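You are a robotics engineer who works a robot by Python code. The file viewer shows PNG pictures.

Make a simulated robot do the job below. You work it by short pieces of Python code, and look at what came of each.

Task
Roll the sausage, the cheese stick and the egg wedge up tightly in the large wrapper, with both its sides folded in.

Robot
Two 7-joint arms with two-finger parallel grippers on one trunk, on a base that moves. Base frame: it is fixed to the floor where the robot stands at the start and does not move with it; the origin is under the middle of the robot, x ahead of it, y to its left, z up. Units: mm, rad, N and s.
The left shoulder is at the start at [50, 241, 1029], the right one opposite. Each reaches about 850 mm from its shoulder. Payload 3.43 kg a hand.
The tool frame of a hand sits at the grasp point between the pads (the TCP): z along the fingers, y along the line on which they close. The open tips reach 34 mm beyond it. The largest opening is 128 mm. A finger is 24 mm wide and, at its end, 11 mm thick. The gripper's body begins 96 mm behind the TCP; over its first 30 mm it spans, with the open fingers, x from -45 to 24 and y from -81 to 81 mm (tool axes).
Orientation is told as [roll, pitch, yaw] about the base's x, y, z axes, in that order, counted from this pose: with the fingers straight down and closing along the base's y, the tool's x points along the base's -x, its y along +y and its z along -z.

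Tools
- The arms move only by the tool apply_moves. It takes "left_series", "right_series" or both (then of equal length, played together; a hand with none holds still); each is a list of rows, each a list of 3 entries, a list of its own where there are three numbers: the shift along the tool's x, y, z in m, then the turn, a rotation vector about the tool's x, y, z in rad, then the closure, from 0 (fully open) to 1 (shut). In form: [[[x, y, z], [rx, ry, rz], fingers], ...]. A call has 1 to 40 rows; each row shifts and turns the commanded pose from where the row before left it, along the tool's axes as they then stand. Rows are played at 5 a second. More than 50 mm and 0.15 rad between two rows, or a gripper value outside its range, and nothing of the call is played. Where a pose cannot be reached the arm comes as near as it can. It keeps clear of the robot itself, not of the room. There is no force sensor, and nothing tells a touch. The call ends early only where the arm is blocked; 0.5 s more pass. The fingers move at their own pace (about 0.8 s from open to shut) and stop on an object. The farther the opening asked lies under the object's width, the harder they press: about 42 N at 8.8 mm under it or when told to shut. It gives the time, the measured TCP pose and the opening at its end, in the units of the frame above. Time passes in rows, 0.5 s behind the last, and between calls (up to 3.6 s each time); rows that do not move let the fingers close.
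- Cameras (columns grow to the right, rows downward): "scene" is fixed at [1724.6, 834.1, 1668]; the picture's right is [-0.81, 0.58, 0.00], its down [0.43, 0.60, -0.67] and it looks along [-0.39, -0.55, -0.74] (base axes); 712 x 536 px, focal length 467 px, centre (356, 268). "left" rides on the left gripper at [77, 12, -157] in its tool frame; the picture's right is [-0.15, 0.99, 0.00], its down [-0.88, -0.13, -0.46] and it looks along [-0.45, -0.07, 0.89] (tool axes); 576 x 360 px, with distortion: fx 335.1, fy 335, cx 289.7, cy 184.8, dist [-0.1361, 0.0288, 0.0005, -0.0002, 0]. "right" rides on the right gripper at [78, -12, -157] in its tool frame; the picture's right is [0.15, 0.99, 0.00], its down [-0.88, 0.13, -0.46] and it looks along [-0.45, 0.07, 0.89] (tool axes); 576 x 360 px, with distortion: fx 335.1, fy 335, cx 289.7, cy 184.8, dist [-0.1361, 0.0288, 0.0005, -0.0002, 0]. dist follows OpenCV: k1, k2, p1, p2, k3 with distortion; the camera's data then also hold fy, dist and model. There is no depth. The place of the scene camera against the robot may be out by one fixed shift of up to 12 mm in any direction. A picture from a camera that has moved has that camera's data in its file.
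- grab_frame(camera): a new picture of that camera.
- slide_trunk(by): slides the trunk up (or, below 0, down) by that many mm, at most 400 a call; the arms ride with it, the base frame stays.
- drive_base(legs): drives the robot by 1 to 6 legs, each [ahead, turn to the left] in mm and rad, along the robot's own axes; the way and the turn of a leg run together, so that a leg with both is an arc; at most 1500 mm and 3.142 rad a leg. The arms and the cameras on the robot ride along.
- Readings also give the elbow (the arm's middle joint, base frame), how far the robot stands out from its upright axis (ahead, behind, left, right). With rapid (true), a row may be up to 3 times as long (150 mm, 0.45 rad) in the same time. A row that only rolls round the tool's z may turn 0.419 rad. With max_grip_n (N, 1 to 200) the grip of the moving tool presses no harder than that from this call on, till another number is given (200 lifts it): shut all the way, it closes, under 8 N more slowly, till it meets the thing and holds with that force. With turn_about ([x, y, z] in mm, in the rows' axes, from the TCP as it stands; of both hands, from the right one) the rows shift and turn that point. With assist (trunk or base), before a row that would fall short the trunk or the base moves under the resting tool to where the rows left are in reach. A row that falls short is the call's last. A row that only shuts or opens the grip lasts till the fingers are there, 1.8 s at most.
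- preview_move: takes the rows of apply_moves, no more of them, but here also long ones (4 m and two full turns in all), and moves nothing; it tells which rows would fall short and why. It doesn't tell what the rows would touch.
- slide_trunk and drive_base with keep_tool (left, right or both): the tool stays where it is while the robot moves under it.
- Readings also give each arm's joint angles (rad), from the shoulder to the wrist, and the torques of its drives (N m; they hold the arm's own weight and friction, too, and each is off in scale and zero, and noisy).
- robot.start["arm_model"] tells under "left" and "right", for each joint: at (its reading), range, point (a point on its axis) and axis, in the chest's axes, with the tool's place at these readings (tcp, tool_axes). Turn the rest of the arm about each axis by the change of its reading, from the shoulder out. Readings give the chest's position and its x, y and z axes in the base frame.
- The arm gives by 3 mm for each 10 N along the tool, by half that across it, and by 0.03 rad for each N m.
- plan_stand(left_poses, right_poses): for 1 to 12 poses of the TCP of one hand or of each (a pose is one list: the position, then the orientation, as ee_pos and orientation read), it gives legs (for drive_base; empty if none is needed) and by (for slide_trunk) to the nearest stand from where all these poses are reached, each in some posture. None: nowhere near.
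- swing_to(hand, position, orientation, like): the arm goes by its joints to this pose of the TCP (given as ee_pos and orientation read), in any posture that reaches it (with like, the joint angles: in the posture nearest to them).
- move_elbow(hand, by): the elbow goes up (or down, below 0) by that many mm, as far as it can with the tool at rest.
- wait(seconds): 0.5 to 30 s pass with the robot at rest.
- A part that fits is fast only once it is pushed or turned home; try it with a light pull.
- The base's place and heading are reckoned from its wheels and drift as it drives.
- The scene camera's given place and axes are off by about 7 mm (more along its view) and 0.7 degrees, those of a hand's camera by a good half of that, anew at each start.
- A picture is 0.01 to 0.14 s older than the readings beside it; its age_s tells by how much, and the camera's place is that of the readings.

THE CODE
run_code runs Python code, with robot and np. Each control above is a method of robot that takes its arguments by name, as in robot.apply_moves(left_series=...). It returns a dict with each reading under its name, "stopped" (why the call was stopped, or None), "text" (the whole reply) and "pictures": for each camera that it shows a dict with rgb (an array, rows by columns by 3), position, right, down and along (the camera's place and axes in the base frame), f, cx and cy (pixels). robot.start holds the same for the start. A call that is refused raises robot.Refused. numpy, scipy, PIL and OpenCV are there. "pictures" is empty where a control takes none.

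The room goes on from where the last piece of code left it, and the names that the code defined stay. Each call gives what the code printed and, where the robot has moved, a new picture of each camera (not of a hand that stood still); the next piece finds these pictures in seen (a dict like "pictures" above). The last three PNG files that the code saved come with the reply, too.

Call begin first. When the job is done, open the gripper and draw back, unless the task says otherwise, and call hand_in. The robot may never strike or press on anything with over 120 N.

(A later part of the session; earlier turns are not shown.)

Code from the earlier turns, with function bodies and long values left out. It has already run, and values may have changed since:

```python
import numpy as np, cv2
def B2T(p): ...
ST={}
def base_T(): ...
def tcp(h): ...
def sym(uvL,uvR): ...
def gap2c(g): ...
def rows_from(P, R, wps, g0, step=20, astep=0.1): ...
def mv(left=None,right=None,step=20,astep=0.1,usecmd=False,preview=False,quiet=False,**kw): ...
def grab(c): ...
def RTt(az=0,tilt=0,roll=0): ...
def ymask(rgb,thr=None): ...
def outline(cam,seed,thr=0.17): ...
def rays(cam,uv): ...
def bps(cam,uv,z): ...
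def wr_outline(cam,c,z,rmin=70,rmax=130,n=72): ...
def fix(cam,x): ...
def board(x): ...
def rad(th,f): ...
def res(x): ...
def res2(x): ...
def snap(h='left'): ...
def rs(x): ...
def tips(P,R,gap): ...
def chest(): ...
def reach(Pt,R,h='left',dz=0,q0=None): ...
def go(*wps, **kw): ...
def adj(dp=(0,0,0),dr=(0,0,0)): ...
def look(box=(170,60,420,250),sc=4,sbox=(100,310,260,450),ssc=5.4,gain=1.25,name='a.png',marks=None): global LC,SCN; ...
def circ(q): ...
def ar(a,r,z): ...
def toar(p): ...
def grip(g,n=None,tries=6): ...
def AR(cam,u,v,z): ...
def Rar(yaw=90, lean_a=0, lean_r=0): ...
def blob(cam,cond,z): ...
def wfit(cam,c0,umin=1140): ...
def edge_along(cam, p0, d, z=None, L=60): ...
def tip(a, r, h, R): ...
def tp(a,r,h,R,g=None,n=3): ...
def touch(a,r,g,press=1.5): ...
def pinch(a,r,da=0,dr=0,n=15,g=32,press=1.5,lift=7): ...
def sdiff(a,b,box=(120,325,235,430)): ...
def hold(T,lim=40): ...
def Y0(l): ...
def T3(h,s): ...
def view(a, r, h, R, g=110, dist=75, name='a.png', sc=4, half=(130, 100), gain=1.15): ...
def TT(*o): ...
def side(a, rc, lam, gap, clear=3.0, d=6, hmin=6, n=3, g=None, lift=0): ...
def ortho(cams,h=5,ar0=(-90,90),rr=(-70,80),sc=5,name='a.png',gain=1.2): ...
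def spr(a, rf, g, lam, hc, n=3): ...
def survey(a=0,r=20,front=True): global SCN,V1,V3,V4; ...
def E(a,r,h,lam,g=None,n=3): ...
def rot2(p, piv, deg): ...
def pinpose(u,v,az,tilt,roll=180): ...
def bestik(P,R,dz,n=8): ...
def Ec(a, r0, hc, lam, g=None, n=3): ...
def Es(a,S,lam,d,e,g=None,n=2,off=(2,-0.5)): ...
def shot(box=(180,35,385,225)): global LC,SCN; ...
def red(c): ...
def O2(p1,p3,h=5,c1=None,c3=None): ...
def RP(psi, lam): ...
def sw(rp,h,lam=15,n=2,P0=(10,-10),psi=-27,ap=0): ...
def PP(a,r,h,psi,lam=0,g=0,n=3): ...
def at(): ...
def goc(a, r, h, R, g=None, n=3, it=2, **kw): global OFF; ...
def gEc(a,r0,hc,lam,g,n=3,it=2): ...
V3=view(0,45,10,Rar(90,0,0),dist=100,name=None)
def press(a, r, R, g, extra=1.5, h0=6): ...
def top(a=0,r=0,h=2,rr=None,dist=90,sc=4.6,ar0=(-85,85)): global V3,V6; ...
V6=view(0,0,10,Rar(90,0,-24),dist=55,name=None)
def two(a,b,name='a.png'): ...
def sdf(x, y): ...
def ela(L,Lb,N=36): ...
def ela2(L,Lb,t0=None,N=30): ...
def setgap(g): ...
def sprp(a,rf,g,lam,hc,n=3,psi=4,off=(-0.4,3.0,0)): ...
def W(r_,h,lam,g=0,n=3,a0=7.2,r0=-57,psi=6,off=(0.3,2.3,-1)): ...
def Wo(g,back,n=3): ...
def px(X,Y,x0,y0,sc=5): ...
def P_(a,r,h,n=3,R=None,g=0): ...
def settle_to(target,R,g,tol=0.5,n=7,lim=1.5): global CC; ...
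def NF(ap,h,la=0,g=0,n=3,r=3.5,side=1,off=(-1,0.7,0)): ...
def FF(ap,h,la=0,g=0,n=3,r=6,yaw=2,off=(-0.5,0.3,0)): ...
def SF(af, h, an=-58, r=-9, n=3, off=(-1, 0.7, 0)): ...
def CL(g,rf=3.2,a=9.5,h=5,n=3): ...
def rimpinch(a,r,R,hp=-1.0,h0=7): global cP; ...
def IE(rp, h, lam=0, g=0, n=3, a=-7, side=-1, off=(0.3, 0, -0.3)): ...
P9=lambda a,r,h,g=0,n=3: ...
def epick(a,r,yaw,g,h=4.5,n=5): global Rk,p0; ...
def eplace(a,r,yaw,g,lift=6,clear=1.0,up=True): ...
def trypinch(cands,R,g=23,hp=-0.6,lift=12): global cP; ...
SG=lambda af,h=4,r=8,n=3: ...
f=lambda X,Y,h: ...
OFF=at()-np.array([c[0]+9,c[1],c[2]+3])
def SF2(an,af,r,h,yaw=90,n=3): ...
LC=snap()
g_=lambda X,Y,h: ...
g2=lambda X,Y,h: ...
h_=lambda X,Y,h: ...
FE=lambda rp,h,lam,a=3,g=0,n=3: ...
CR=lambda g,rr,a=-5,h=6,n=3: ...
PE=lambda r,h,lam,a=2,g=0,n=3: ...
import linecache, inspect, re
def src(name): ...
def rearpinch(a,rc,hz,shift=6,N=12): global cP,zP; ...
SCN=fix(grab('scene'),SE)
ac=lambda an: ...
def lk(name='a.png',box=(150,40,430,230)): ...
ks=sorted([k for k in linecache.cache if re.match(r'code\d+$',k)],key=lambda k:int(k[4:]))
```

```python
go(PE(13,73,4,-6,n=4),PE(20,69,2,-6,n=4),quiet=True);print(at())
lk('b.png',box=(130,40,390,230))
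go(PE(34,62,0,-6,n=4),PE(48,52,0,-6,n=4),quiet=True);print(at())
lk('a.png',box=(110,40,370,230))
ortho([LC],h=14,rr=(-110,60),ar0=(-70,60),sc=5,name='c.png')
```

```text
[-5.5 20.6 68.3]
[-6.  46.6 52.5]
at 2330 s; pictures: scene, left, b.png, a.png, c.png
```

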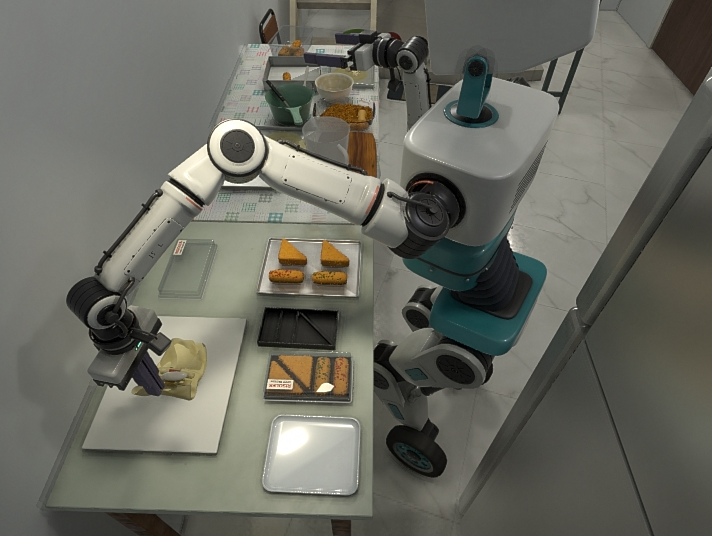

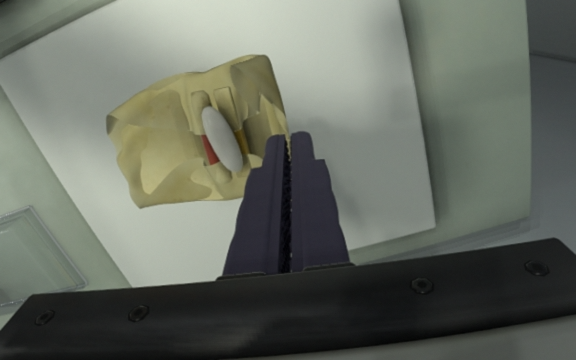

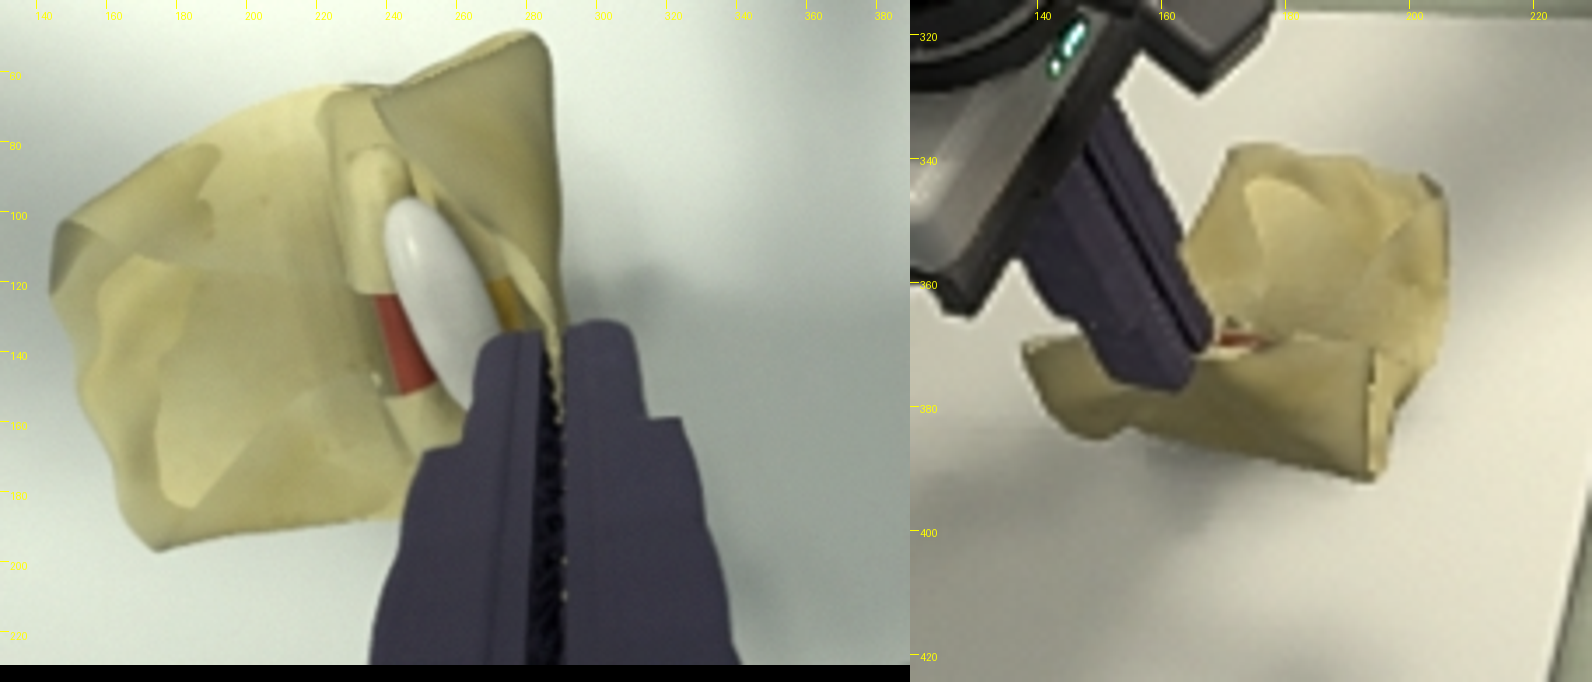

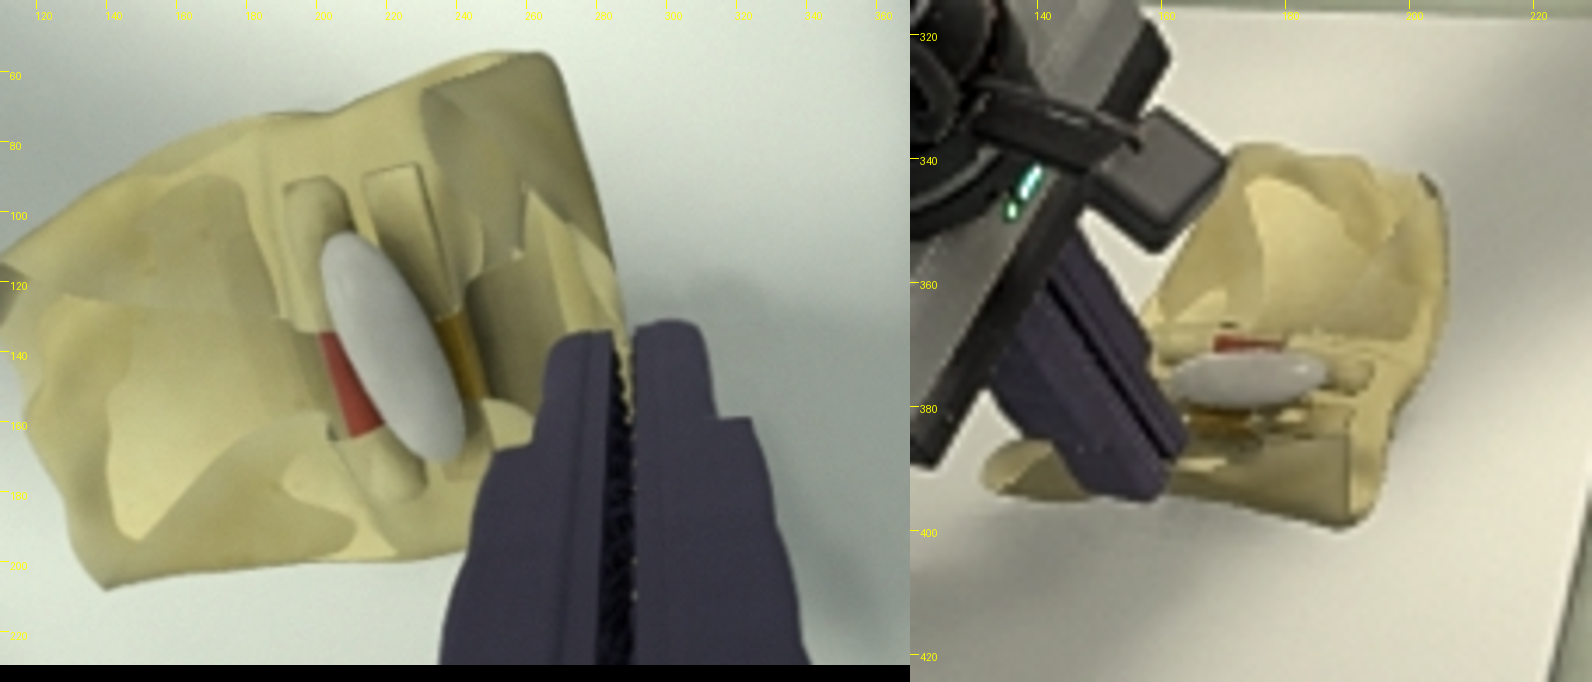

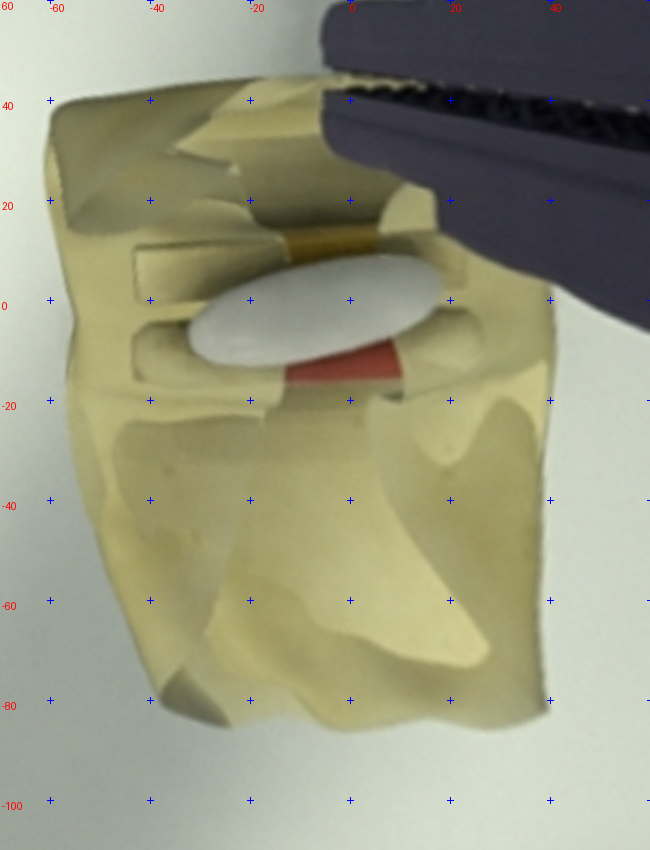

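```python
go(PE(59,42,0,-6),PE(70,29,0,-6),PE(78,15,0,-6),PE(81,6,0,-6),quiet=True);print(at(),ST['left_finger_gap'])
go(PE(83,6,0,-6,g=10),PE(87,6,0,-6,g=20),PE(88,25,0,-6,g=20),quiet=True)
go(tp(0,40,95,Y0(0),110,4),quiet=True)
go(tp(0,0,95,Rar(90,0,0),110,4),quiet=True,astep=0.14)
top(a=-5,r=0,h=4,rr=(-110,110),sc=4.6,ar0=(-80,70))
ortho([V3,V6],h=12,rr=(-50,50),ar0=(-65,55),sc=6.5,name='b.png')
```

```text
[-5.8 82.5  6.2] 1.9
at 2341 s; pictures: scene, left, a.png, b.png
```

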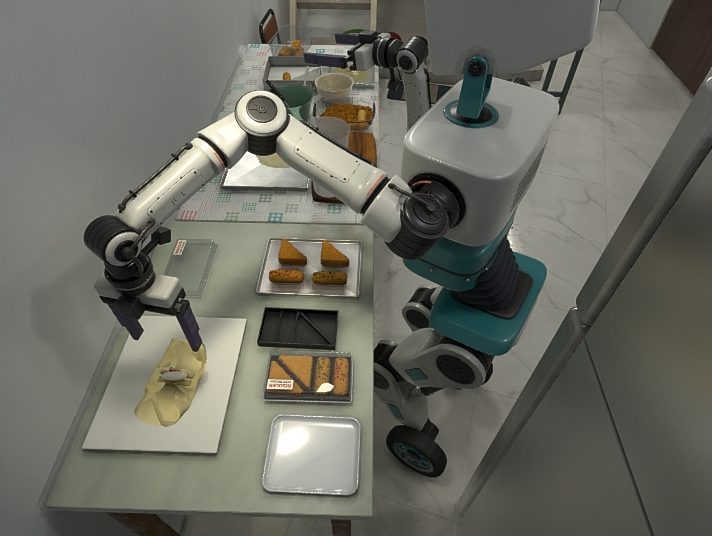

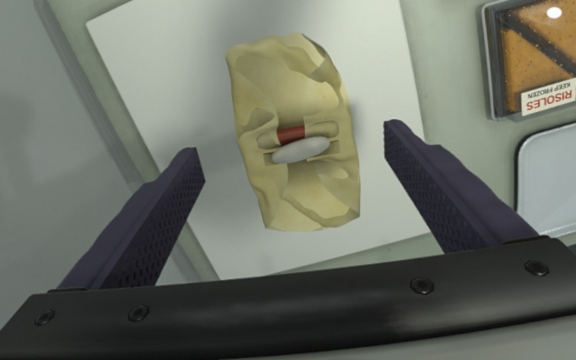

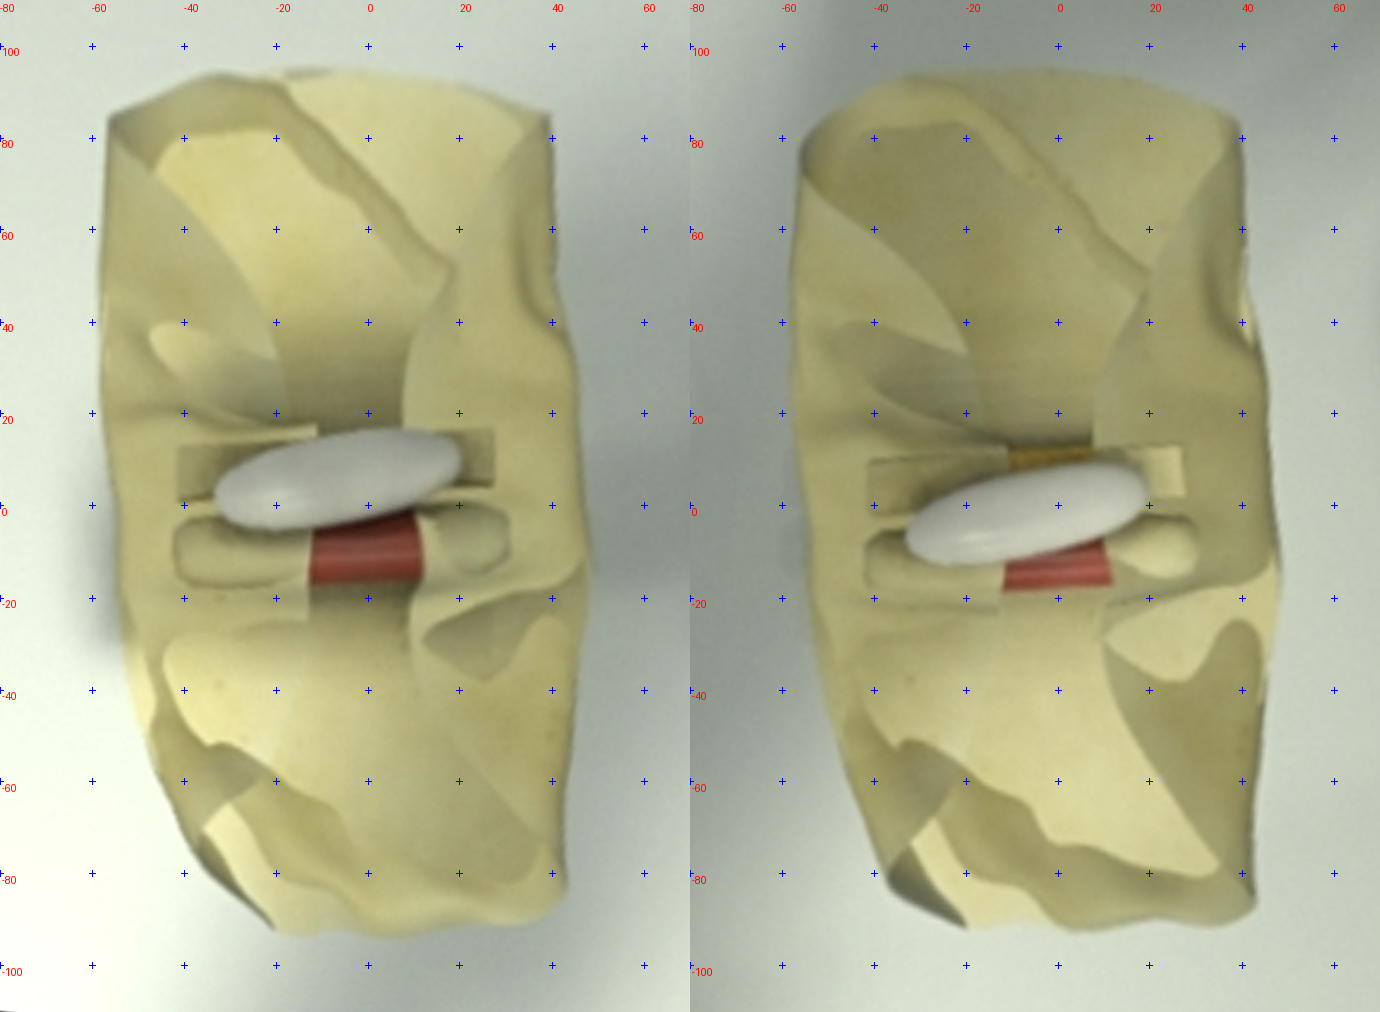

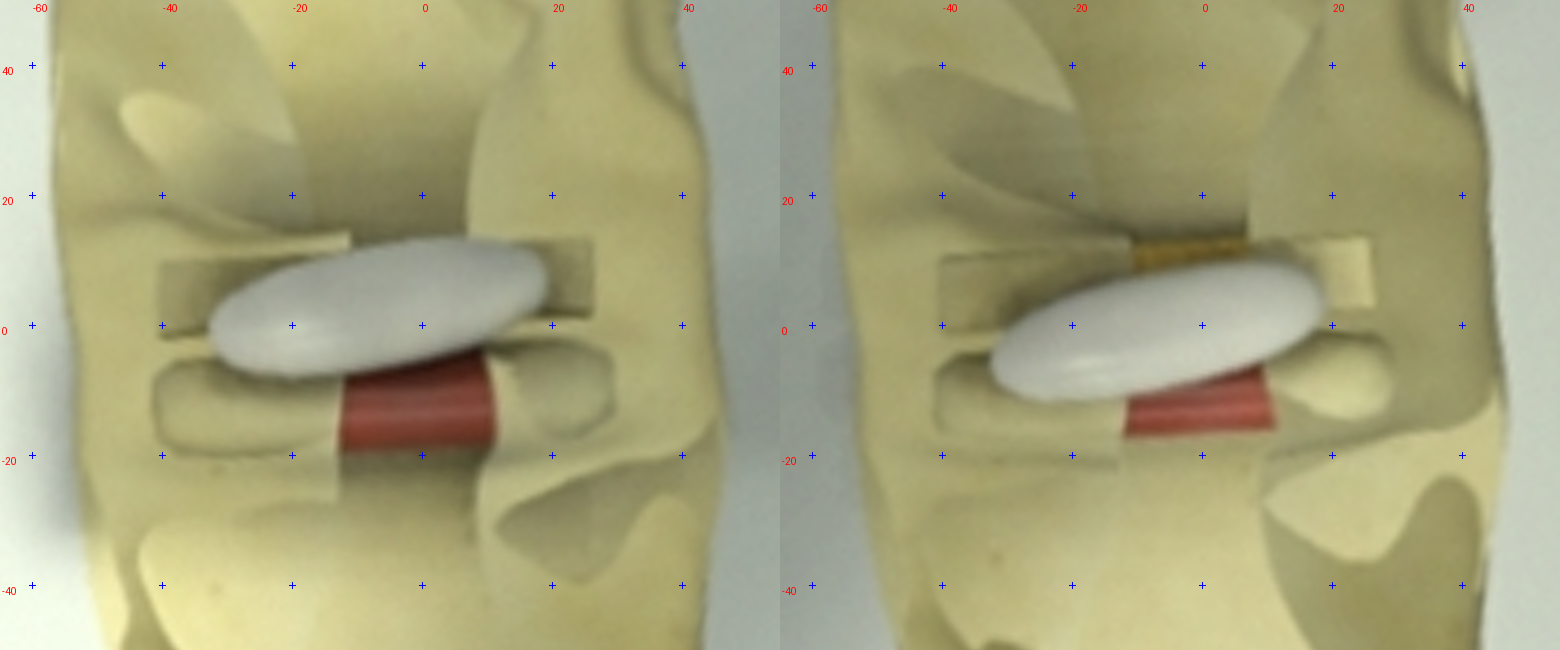

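```python
go(tp(0,25,95,Y0(0),30,4),quiet=True,astep=0.14)
L=-6
go(tp(-5,28,45,Y0(L),3,4),quiet=True);setgap(3)
goc(-5,28,22,Y0(L),3,n=3,it=1)
goc(-5,28,7,Y0(L),3,n=4,it=2)
look(box=(190,60,400,230),sc=4,sbox=(130,340,230,440),ssc=6.8)
```

```text
gap set 3.6
at [-3.6 28.  22.1] off [ 1.7  0.7 -0.5] gap 3.6
at [-6.5 28.1  6. ] off [ 0.7 -0.5 -0.4] gap 3.6
at 2349 s; pictures: scene, left, a.png
```

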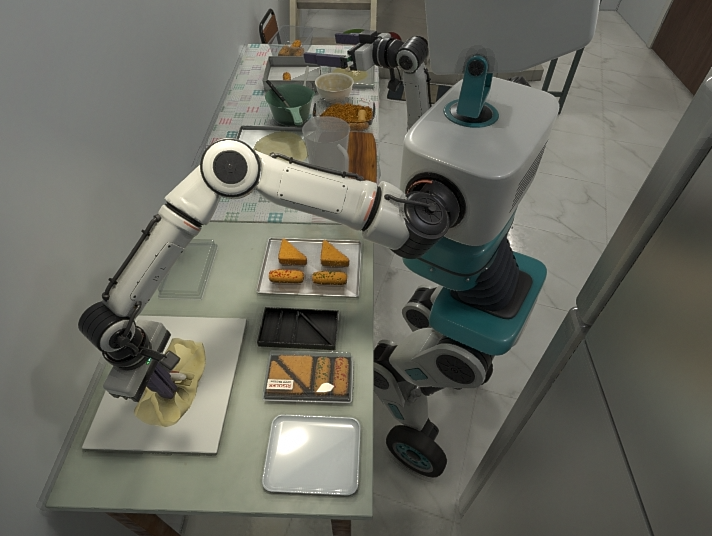

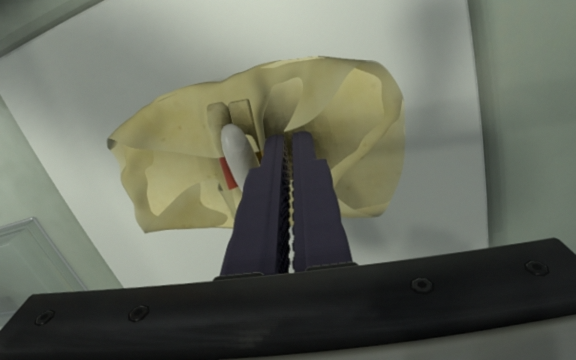

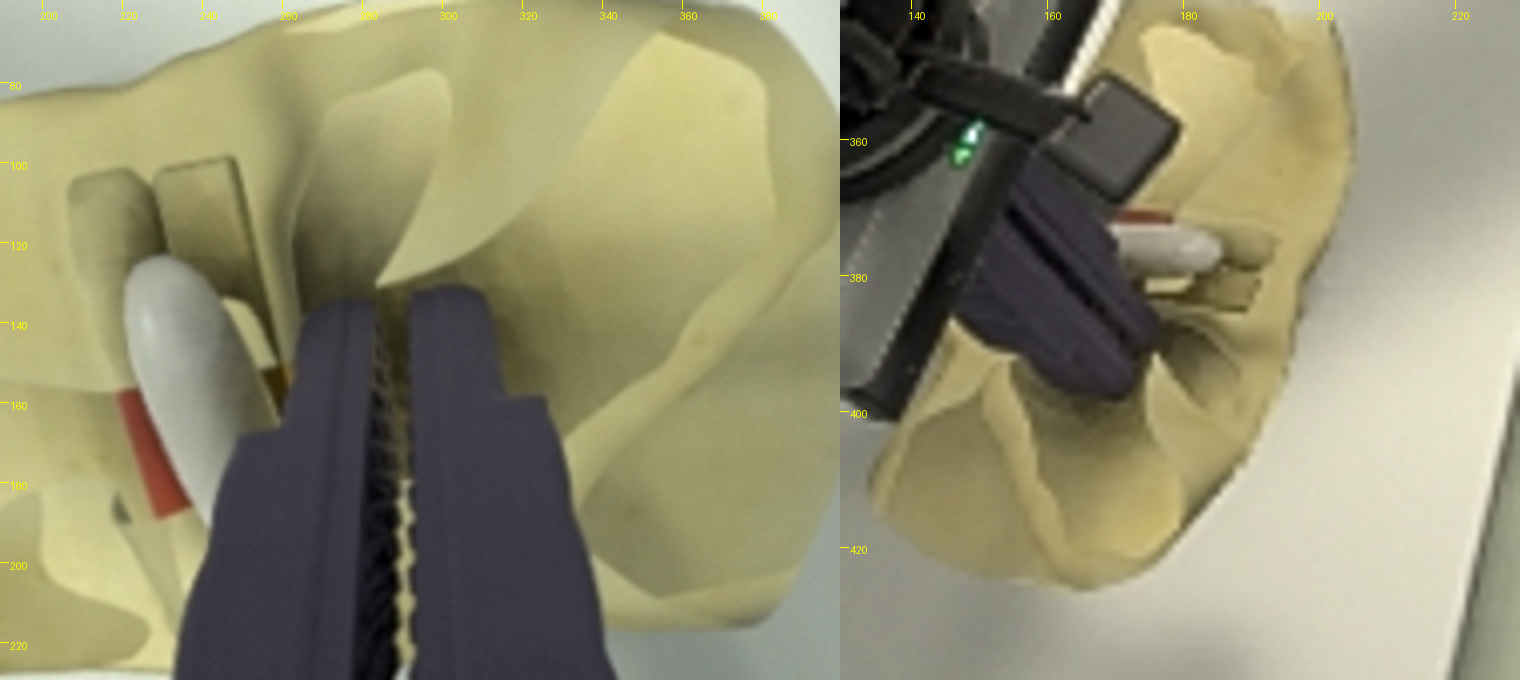

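```python
c0=np.array([-5.5,27.5,0.4])-OFF
OP=lambda g,n=4,dz=0: tp(c0[0],c0[1]-(g-3.6)/2*0.995,c0[2]+(g-3.6)/2*0.105+dz,Y0(L),g,n)
go(OP(3.6,2,2.5),OP(3.6,3),quiet=True,max_grip_n=200);print(at(),ST['left_finger_gap'])
go(OP(10,5),quiet=True);print(at(),ST['left_finger_gap'])
look(box=(170,60,380,230),sc=4,sbox=(130,330,230,430),ssc=6.8,name='b.png')
go(OP(15,5),quiet=True);print(at(),ST['left_finger_gap'])
look(box=(170,60,380,230),sc=4,sbox=(130,330,230,430),ssc=6.8)
ortho([LC],h=12,rr=(-100,60),ar0=(-65,55),sc=5.5,name='c.png')
```

```text
[-4.7 27.7  1.7] 3.6
[-5.9 25.1  3. ] 10.4
[-6.  23.5  2.4] 15.1
at 2353 s; pictures: scene, left, b.png, a.png, c.png
```

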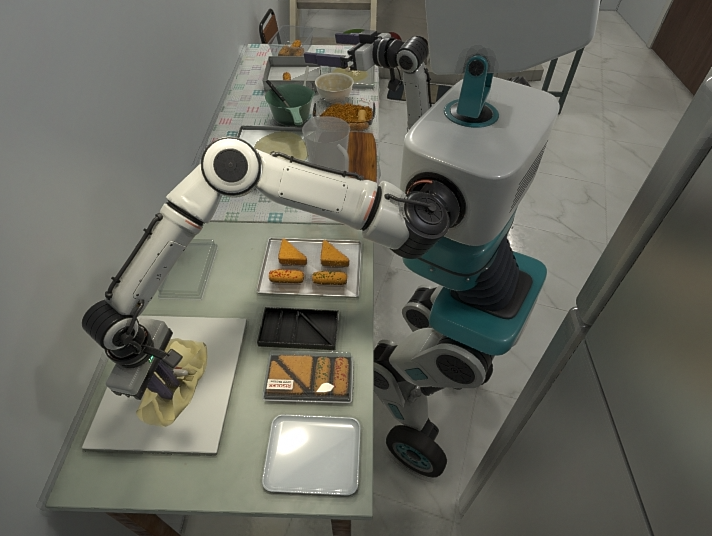

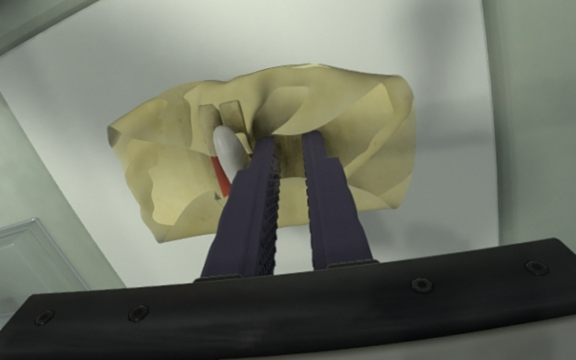

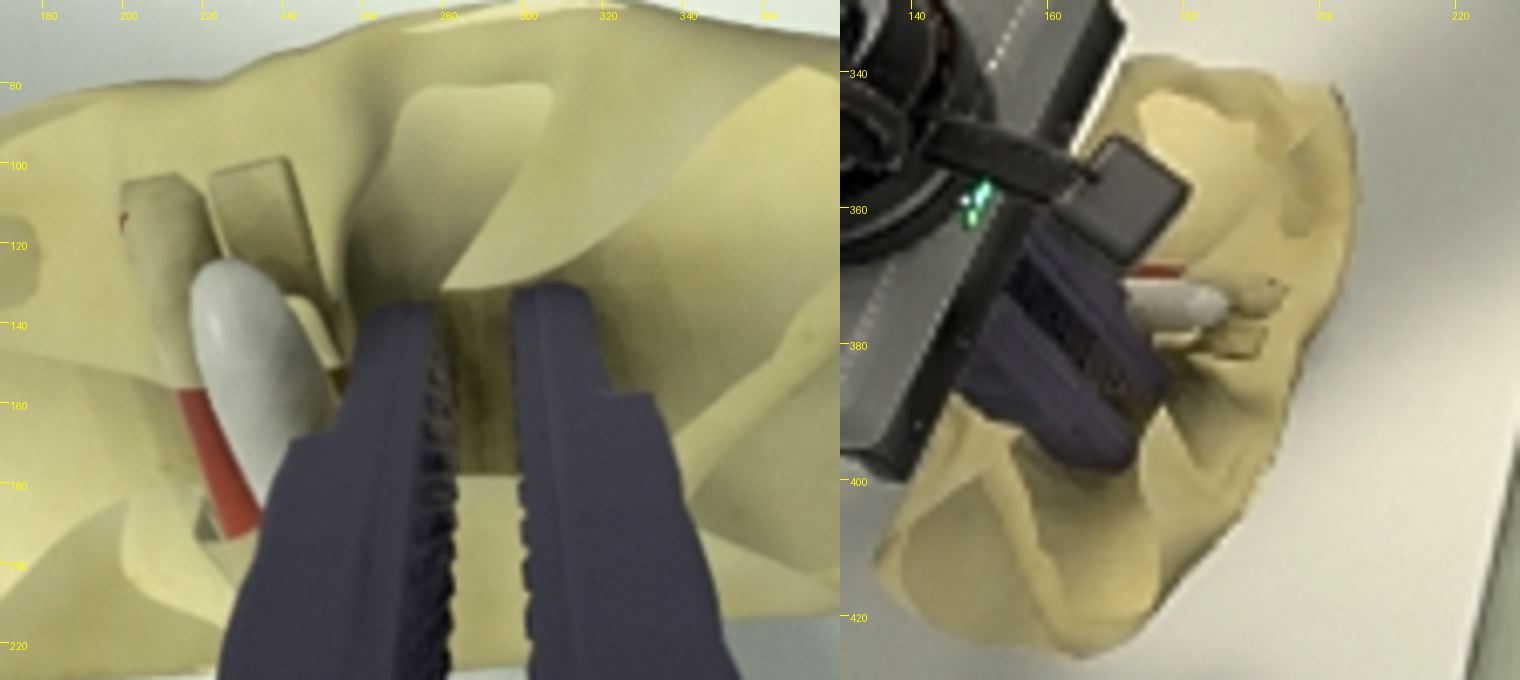

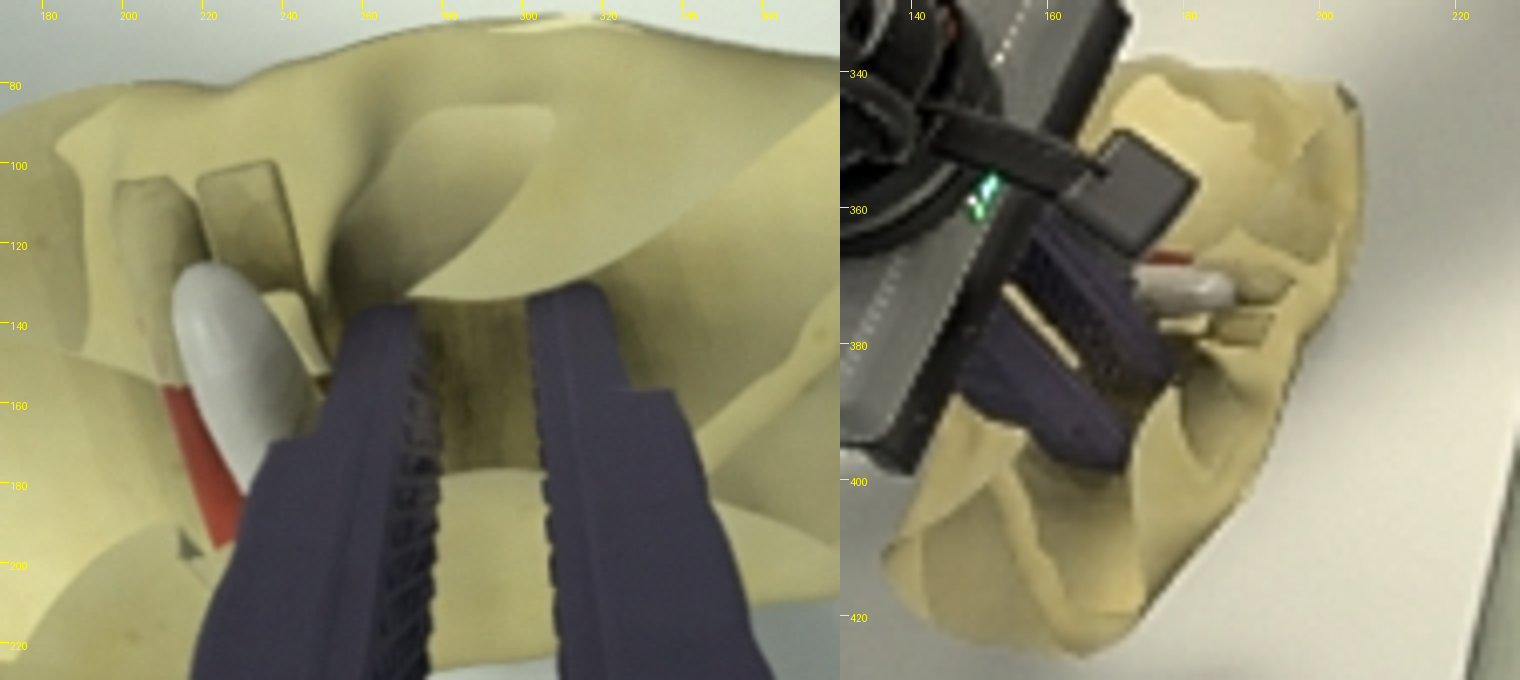

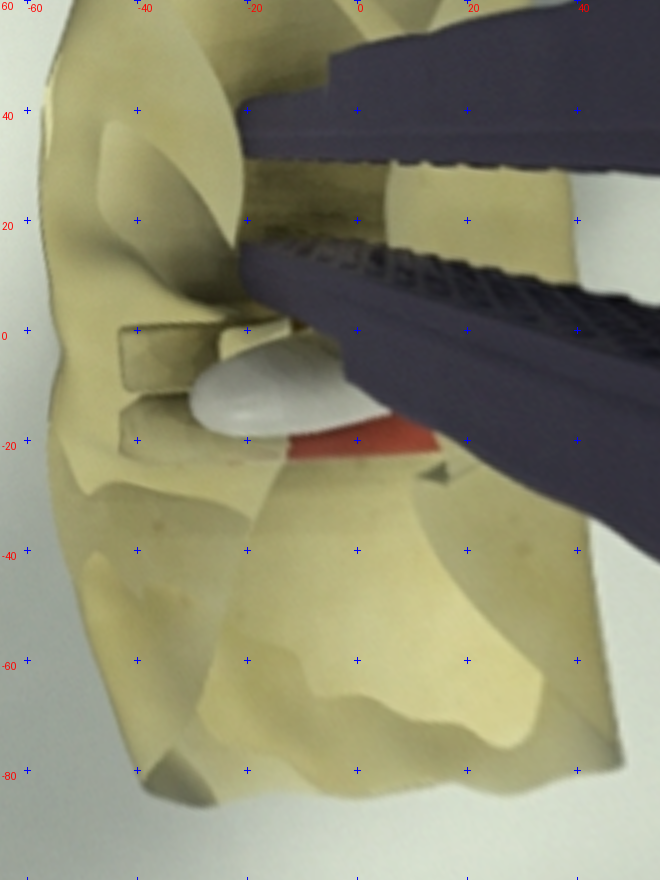

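```python
go(OP(19.3,5),quiet=True);print(at(),ST['left_finger_gap'])
look(box=(170,60,380,230),sc=4,sbox=(130,330,230,430),ssc=6.8,name='b.png')
go(OP(11,4),OP(11,3,6),OP(11,4,40),quiet=True)
go(tp(0,10,95,Y0(0),110,4),quiet=True)
go(tp(0,0,95,Rar(90,0,0),110,4),quiet=True,astep=0.14)
top(a=-5,r=-5,h=4,rr=(-110,110),sc=4.6,ar0=(-80,70))
ortho([V3,V6],h=12,rr=(-60,40),ar0=(-65,55),sc=6.5,name='c.png')
```

```text
[-5.4 21.5  2. ] 18.6
at 2364 s; pictures: scene, left, b.png, a.png, c.png
```

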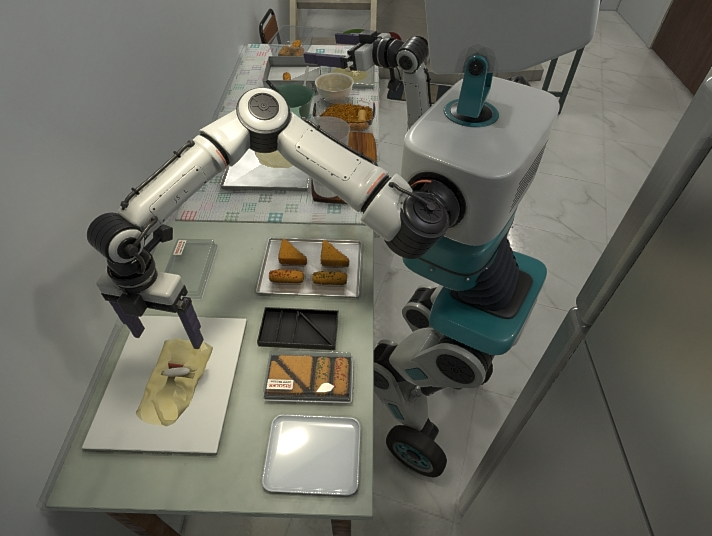

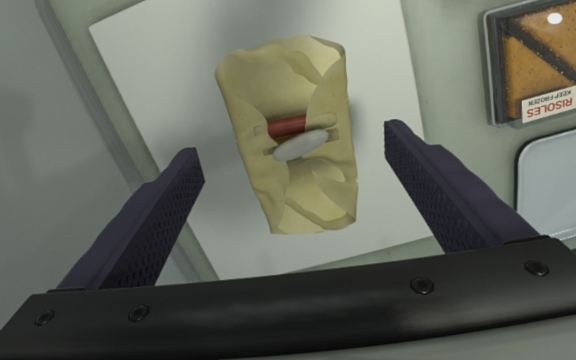

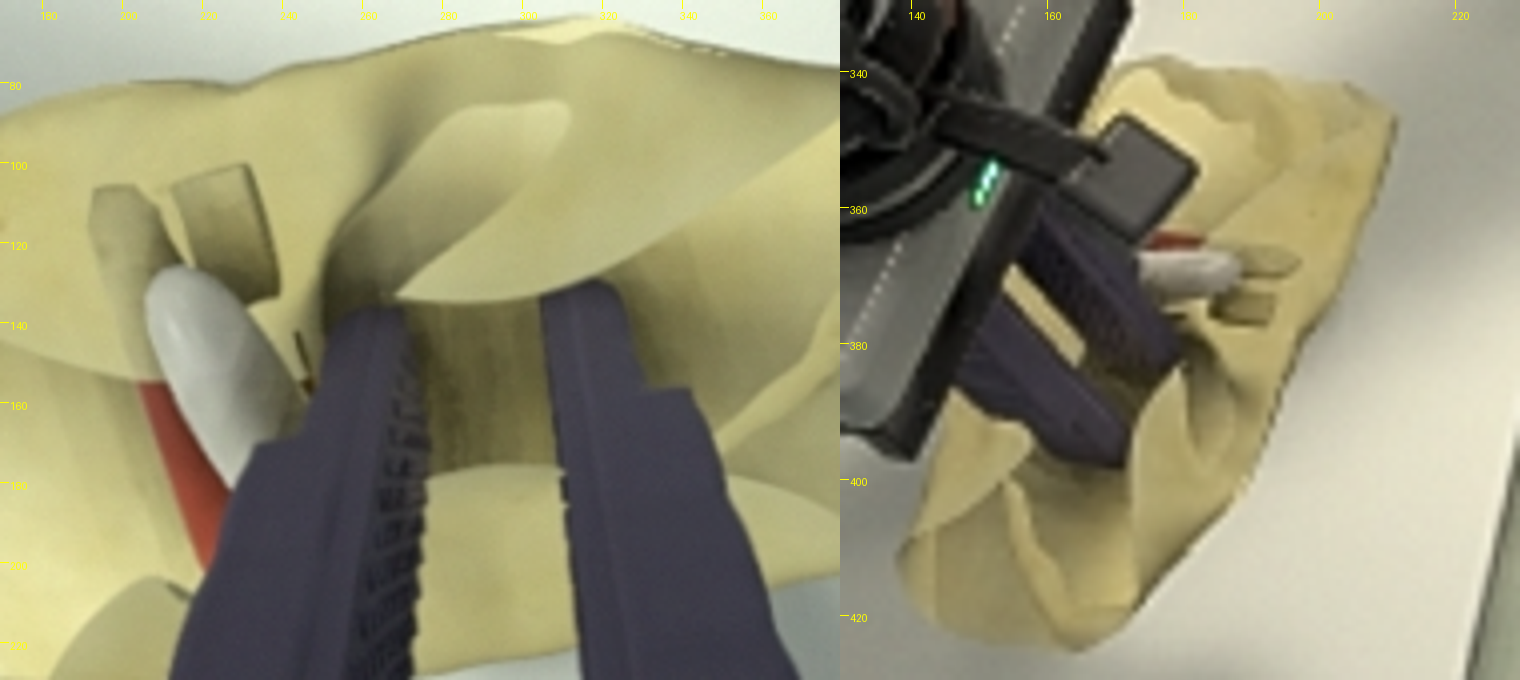

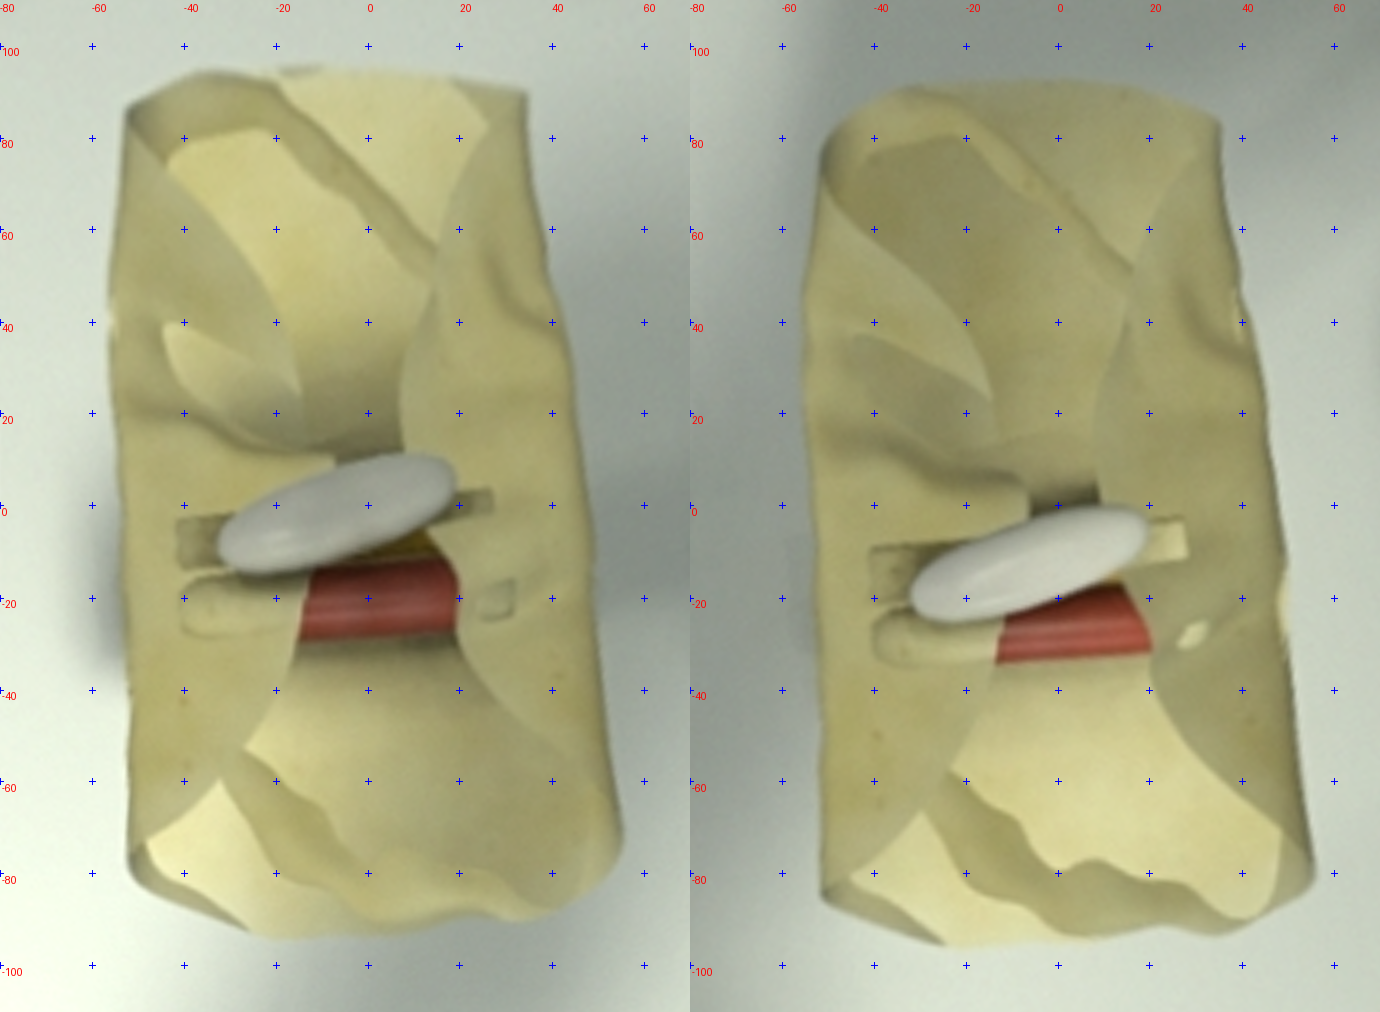

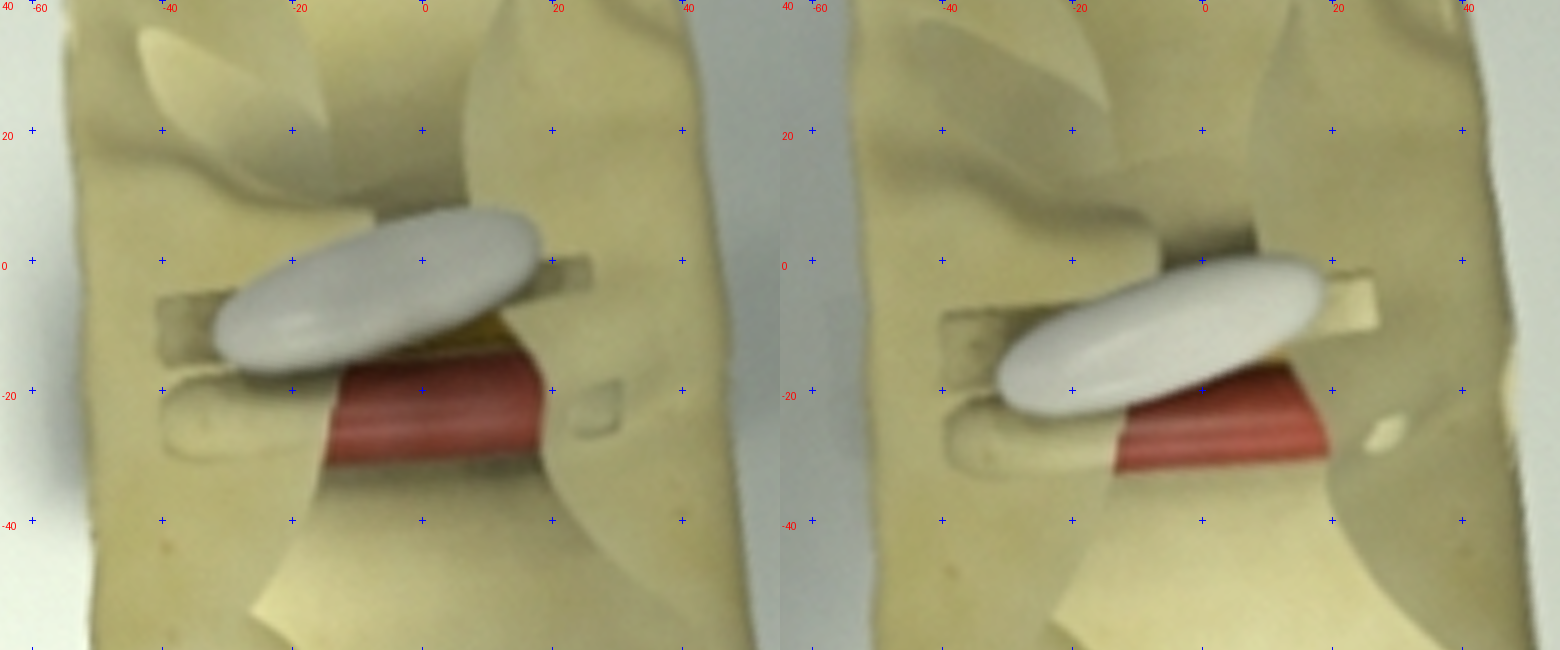

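```python
def tri2(cams,pts,h):
    A=np.zeros((3,3));b=np.zeros(3)
    for c,p in zip(cams,pts):
        o=toar(B2T(np.array(c['position'])));o=np.array(o,float);o[2]-=793.2
        d=np.array([p[0],p[1],h])-o;d/=np.linalg.norm(d);M=np.eye(3)-np.outer(d,d);A+=M;b+=M@o
    return np.round(np.linalg.solve(A,b),1)
for c in (V3,V6): print(toar(B2T(np.array(c['position'])))-[0,0,793.2])
print('egg near',tri2([V3,V6],[(-32,-11),(-31.5,-18)],12))
print('egg far',tri2([V3,V6],[(18.3,2.5),(19,-4.5)],12))
print('C far',tri2([V3,V6],[(26,0.5),(27,-2)],12))
print('S near',tri2([V3,V6],[(-40,-24),(-39.5,-27)],12))
print('front rim',tri2([V3,V6],[(-22,-93),(-24,-95)],4), tri2([V3,V6],[(5,-92),(5,-94)],4))
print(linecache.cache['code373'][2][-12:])
for n in ['SF2','epick']:
    s=src(n);print(s[1])
```

```text
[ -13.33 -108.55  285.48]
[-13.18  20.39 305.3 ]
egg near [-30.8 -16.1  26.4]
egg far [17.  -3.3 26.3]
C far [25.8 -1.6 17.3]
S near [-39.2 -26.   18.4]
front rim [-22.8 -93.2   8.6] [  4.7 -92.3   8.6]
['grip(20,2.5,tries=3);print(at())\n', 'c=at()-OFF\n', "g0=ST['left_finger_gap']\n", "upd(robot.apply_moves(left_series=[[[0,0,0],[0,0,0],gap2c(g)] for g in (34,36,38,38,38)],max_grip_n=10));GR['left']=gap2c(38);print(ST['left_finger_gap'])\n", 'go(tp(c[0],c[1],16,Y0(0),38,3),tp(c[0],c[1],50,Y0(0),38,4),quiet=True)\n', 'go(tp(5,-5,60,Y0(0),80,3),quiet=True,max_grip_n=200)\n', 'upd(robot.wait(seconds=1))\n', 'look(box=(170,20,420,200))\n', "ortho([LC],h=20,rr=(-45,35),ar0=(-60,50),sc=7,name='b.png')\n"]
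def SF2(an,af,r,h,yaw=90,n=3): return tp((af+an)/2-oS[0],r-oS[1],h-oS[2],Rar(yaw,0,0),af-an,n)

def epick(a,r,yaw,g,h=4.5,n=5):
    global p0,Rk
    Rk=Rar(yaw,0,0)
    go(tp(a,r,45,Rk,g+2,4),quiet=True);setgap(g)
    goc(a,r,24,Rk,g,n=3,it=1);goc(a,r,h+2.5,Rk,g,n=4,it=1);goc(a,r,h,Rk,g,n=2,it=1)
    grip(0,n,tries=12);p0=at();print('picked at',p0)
at 2364 s; pictures: none, as the robot has not moved
```

```python
Re=RP(15,0)
go(tp(-6,-10,95,Re,30,4),quiet=True,astep=0.14)
go(tp(-6.5,-10,45,Re,30,4),quiet=True);setgap(29)
goc(-6.5,-10,28,Re,29,n=3)
goc(-6.5,-10,22.5,Re,29,n=3,it=1)
look(box=(190,60,400,230),name='b.png')
settle_to([-6.5,-10,18.3],Re,29,lim=1.0)
go(tp(*CC,Re,21,3),quiet=True)
grip(0,3.5,tries=10);pe=at();print(pe)
look(box=(190,60,400,230))
```

```text
gap set 29.4
at [ -7.8 -10.   27.3] off [ 0.7 -0.1 -1. ] gap 29.4
at [-7.  -9.7 22.9] off [ 0.2  0.2 -0.6] gap 29.4
settled [ -6.6 -10.2  18.1]
gap 16.5
[ -6.6 -10.2  18. ]
at 2378 s; pictures: scene, left, b.png, a.png
```

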